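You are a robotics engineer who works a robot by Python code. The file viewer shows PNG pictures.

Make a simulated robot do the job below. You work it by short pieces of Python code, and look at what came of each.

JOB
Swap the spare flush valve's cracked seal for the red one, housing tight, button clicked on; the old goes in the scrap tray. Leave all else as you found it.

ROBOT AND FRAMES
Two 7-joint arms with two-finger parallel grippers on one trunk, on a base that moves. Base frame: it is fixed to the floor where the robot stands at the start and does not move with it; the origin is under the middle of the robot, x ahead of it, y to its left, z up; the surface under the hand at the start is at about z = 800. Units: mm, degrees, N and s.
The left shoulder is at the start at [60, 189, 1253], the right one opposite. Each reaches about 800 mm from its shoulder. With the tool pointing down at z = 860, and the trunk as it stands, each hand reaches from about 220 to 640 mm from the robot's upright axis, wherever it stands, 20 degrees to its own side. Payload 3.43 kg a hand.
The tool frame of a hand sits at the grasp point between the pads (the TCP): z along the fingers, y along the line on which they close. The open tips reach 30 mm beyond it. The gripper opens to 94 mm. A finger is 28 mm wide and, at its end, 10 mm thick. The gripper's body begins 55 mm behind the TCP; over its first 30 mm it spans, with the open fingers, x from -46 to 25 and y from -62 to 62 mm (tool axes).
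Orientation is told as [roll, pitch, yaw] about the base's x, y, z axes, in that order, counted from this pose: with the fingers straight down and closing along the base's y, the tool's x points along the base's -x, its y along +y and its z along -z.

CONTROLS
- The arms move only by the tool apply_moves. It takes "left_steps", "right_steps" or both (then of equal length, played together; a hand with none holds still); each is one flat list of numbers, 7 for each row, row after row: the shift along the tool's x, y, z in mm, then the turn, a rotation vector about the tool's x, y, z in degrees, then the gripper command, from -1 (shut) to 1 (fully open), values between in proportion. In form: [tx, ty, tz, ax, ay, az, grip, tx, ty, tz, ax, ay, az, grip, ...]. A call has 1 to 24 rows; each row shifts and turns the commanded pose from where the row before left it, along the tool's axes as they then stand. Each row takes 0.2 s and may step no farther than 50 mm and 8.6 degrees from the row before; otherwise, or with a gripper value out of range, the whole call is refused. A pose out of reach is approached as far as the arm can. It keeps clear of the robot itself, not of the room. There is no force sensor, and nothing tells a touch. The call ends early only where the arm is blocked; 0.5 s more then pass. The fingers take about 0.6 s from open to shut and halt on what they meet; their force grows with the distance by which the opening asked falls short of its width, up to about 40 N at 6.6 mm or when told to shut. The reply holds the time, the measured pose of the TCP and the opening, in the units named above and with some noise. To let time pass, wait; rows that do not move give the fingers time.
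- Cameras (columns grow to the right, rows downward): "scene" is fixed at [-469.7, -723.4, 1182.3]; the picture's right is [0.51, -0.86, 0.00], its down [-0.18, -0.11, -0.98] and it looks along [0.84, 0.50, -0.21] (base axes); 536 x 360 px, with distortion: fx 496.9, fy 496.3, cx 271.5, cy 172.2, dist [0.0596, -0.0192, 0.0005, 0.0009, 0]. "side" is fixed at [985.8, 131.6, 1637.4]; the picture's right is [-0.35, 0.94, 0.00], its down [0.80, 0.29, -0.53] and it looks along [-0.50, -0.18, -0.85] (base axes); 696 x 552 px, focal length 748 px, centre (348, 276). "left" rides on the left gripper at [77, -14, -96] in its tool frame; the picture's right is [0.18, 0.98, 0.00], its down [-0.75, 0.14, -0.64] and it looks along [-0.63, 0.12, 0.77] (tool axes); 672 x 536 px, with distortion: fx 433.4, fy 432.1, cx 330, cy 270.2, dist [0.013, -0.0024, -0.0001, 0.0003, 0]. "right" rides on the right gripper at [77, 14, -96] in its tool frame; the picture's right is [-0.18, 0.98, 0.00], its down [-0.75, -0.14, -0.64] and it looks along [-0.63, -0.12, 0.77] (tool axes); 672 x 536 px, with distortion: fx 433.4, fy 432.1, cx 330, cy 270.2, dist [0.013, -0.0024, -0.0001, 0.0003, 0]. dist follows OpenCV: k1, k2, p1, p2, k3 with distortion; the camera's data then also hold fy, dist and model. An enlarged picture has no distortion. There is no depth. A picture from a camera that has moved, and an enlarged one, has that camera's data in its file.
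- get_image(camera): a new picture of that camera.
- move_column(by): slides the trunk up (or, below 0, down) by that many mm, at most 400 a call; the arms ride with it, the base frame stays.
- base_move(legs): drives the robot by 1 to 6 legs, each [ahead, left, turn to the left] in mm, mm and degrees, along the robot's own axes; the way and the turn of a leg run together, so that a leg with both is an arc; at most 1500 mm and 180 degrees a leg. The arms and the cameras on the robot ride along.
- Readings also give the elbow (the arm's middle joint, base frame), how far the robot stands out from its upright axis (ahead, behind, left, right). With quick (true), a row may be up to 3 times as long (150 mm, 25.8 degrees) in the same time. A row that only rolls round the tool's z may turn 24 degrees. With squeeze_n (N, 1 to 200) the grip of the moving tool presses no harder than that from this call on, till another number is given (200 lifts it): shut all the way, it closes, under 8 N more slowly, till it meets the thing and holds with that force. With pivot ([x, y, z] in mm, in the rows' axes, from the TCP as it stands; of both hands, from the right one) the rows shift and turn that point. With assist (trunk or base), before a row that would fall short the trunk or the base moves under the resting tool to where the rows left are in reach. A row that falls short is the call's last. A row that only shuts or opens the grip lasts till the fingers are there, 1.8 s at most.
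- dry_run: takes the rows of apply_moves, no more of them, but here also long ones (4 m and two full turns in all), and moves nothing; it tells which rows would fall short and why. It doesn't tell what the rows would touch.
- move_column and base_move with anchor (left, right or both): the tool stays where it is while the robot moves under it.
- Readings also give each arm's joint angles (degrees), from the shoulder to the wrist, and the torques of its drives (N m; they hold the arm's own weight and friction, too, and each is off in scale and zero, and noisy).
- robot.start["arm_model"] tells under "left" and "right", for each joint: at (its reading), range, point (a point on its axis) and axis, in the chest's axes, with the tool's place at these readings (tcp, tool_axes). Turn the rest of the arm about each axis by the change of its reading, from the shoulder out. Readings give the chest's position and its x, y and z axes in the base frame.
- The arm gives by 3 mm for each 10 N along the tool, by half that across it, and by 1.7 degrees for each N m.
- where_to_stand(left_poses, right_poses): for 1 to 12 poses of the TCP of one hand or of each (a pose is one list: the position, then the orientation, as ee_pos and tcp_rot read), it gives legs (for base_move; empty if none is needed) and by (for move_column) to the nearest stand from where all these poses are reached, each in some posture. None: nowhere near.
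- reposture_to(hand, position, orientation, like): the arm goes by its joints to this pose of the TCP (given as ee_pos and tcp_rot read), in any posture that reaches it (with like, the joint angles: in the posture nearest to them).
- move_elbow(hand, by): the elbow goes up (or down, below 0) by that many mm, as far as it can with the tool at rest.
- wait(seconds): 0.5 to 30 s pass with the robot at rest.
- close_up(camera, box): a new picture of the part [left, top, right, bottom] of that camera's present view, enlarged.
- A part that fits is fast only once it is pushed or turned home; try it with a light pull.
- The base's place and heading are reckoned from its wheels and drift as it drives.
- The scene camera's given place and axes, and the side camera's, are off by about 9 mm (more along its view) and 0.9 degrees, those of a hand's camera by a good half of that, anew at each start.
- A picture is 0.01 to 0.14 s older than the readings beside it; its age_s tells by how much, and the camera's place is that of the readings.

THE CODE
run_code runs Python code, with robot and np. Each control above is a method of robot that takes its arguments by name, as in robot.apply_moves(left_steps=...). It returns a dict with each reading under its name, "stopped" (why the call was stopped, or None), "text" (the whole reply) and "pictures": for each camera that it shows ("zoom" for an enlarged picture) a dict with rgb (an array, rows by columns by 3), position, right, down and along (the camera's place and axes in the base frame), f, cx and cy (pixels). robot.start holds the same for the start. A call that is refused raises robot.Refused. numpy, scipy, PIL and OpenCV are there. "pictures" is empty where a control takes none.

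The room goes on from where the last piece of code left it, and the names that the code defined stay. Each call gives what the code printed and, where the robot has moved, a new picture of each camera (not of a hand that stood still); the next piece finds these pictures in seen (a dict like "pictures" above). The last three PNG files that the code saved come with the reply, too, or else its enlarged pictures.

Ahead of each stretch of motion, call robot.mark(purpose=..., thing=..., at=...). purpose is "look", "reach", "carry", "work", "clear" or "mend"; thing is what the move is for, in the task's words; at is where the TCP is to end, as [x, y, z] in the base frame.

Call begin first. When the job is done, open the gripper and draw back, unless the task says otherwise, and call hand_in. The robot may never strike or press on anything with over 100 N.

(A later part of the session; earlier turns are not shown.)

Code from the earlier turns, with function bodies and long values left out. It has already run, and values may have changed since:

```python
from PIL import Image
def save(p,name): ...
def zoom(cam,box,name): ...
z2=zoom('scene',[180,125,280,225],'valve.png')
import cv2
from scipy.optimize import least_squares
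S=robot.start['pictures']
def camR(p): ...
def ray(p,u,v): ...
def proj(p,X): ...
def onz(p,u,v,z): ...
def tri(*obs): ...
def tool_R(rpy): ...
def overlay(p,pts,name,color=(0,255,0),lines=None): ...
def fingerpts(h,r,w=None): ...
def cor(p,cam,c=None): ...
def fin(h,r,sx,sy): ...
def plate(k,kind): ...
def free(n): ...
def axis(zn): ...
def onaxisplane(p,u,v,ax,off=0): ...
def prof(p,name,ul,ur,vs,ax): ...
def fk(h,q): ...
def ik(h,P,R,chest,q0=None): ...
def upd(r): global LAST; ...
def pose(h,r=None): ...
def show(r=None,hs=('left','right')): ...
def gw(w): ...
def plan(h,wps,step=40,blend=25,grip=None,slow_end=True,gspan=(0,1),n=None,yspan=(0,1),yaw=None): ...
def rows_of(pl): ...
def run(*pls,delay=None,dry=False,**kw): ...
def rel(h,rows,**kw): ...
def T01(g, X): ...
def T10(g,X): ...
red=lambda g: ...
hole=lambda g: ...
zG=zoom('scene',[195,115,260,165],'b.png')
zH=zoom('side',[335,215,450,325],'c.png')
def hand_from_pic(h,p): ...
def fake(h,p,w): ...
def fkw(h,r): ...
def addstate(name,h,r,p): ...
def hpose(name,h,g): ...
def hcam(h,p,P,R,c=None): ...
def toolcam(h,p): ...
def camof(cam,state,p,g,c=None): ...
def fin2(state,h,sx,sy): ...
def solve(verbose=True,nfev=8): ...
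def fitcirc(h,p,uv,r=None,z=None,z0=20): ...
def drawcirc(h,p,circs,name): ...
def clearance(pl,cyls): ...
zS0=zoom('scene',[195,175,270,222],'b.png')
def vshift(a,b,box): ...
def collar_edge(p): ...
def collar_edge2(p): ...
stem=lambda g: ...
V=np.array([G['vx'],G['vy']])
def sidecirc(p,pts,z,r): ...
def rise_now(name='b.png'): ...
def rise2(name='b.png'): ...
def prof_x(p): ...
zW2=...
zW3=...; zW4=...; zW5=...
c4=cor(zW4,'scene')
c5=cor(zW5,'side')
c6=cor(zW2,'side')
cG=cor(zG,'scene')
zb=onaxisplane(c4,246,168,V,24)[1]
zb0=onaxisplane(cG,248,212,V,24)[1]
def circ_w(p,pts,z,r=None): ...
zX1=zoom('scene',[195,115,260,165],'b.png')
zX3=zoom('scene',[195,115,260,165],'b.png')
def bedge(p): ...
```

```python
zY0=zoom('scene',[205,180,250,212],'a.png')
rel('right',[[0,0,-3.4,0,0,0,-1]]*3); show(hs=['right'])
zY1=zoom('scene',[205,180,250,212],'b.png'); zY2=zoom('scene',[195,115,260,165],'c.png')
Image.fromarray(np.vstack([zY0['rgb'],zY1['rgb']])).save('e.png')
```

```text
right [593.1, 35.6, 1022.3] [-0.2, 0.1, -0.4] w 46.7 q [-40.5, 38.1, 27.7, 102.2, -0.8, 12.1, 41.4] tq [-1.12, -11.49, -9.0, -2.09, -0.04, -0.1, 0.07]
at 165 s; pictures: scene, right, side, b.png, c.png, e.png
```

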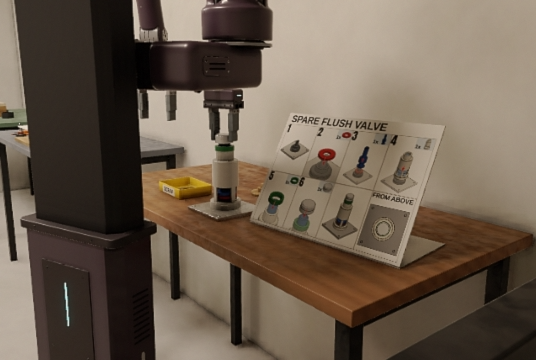

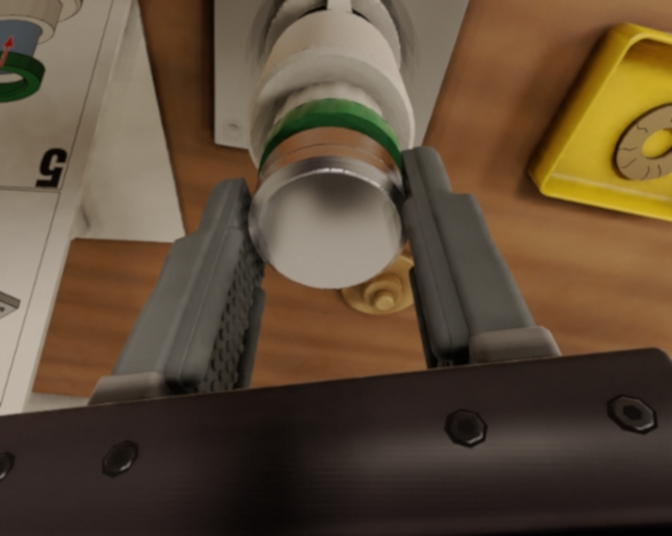

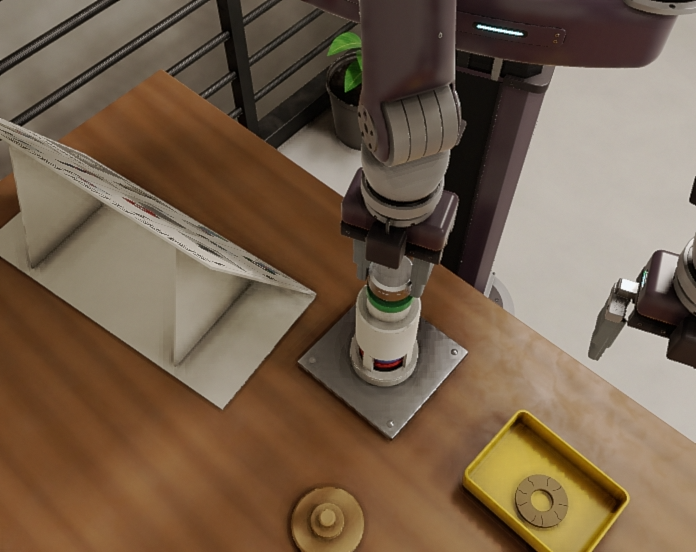

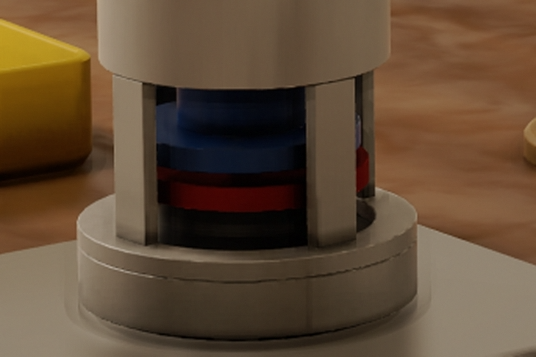

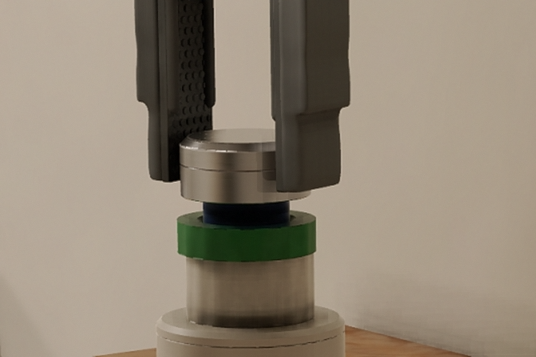

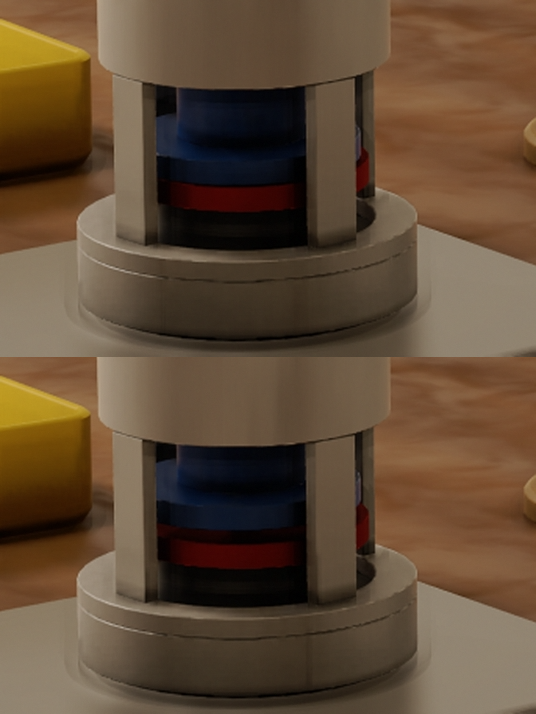

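```python
rel('right',[[0,0,2.5,0,0,0,-1],[0,0,2.0,0,0,0,-1]]); show(hs=['right'])
robot.mark(purpose='clear',thing='button',at=[560,-110,1140])
rel('right',[[0,0,0,0,0,0,gw(72)]])
P,_=pose('right')
pr=plan('right',[[P[0],P[1],1095],[560,-110,1140]],step=36,blend=30,grip=1.)
t=robot.dry_run(right_steps=[float(x) for r in rows_of(pr) for x in r])['text']; print(t)
if 'every row' in t: run(pr)
show()
zf=zoom('scene',[180,125,280,225],'a.png'); Image.fromarray(np.vstack([z2['rgb'],zf['rgb']])).save('a.png')
zf2=zoom('scene',[195,115,260,165],'x.png'); print('button height vs start',round((bedge(zG)-bedge(zf2))*.365,2))
zf3=zoom('scene',[195,175,270,222],'b.png'); print('housing height vs start',vshift(zS0,zf3,(228,70,250,125)))
sd=robot.get_image(camera='side')['pictures']['side']; Image.fromarray(np.hstack([S['side']['rgb'],sd['rgb']])).save('c.png')
```

```text
right [592.8, 35.4, 1018.1] [-0.2, 0.1, -0.4] w 46.7 q [-40.5, 38.8, 27.7, 101.6, -0.8, 12.1, 41.4] tq [-1.43, -9.91, -8.0, -2.4, -0.18, -0.34, 0.17]
every row is in reach
left [620.8, 291.2, 1060.0] [0.0, -0.1, -0.3] w 94.1 q [19.5, 19.6, 42.4, 104.0, 0.3, 13.8, -19.9] tq [0.97, -12.15, -7.05, -2.2, -0.03, 0.05, 0.14]
right [558.4, -110.9, 1138.3] [0.6, 0.0, 0.0] w 92.6 q [-18.5, 6.8, 27.5, 129.8, 1.8, 15.7, 16.5] tq [-1.41, -5.75, -7.09, -2.43, -0.12, 0.06, 0.06]
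button height vs start 0.0
housing height vs start -0.03
at 170 s; pictures: scene, right, side, x.png, b.png, c.png
```

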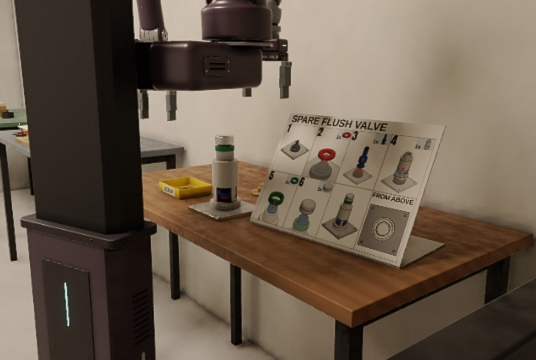

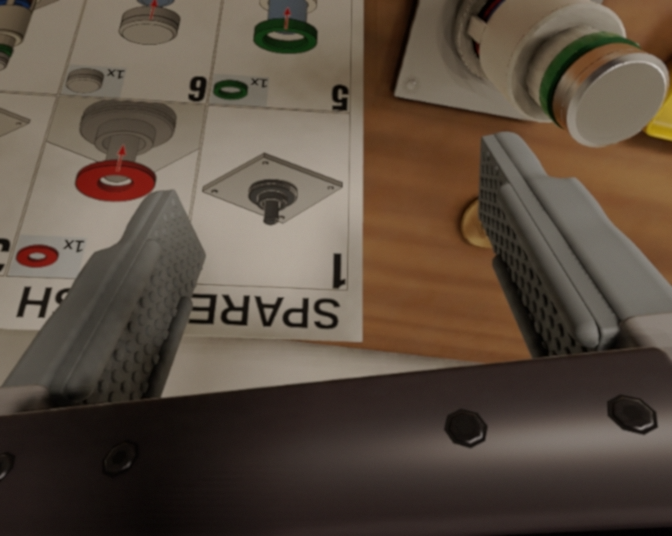

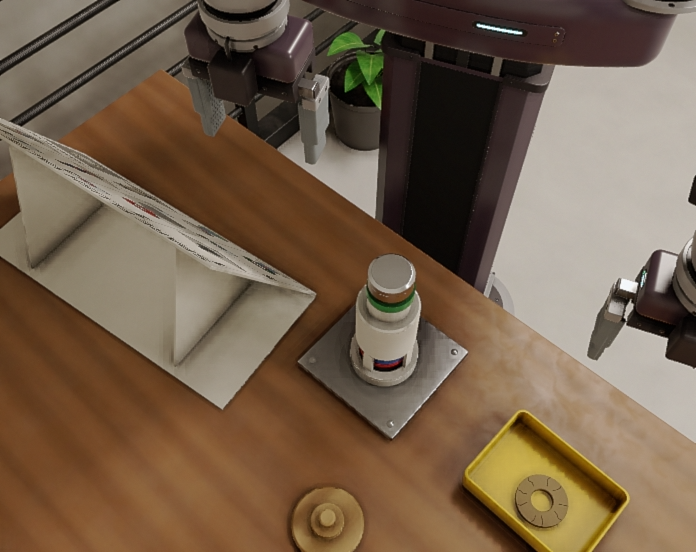

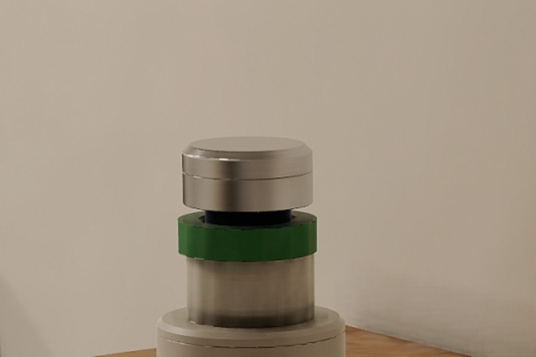

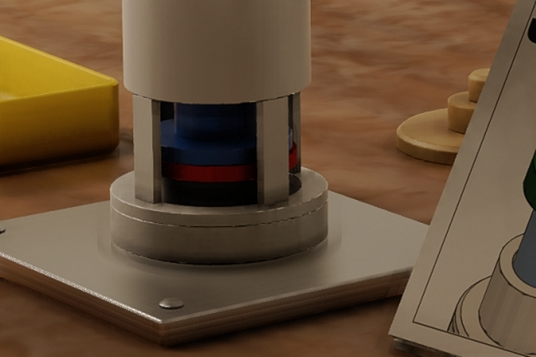

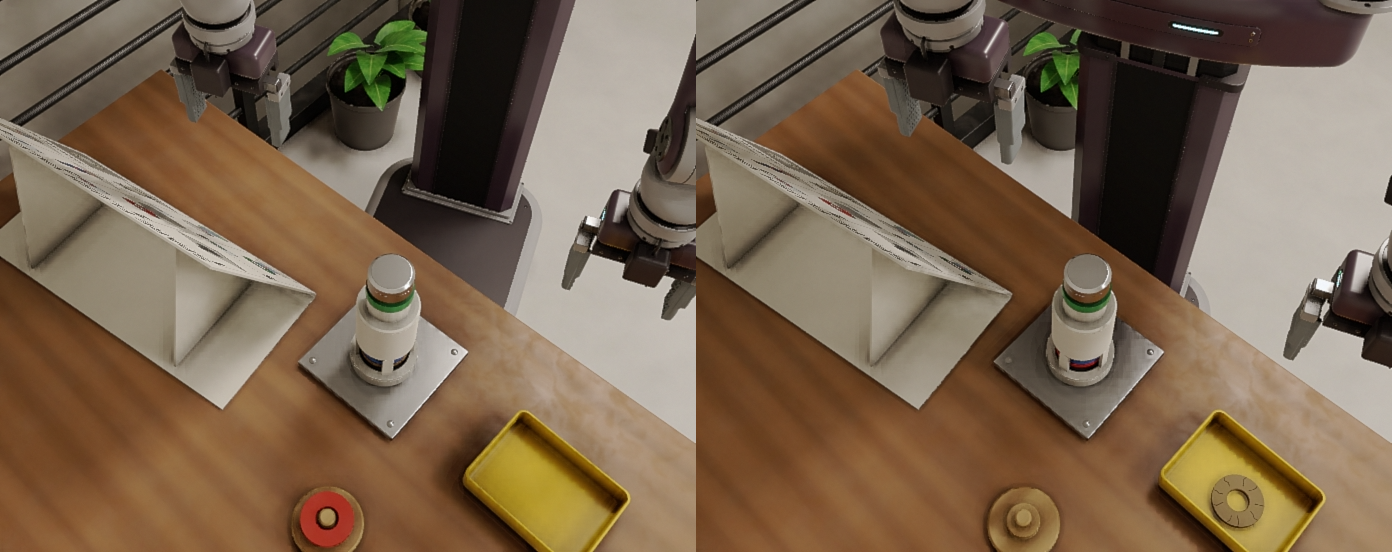

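Request:
hand_in()

```text
Handed in.
```

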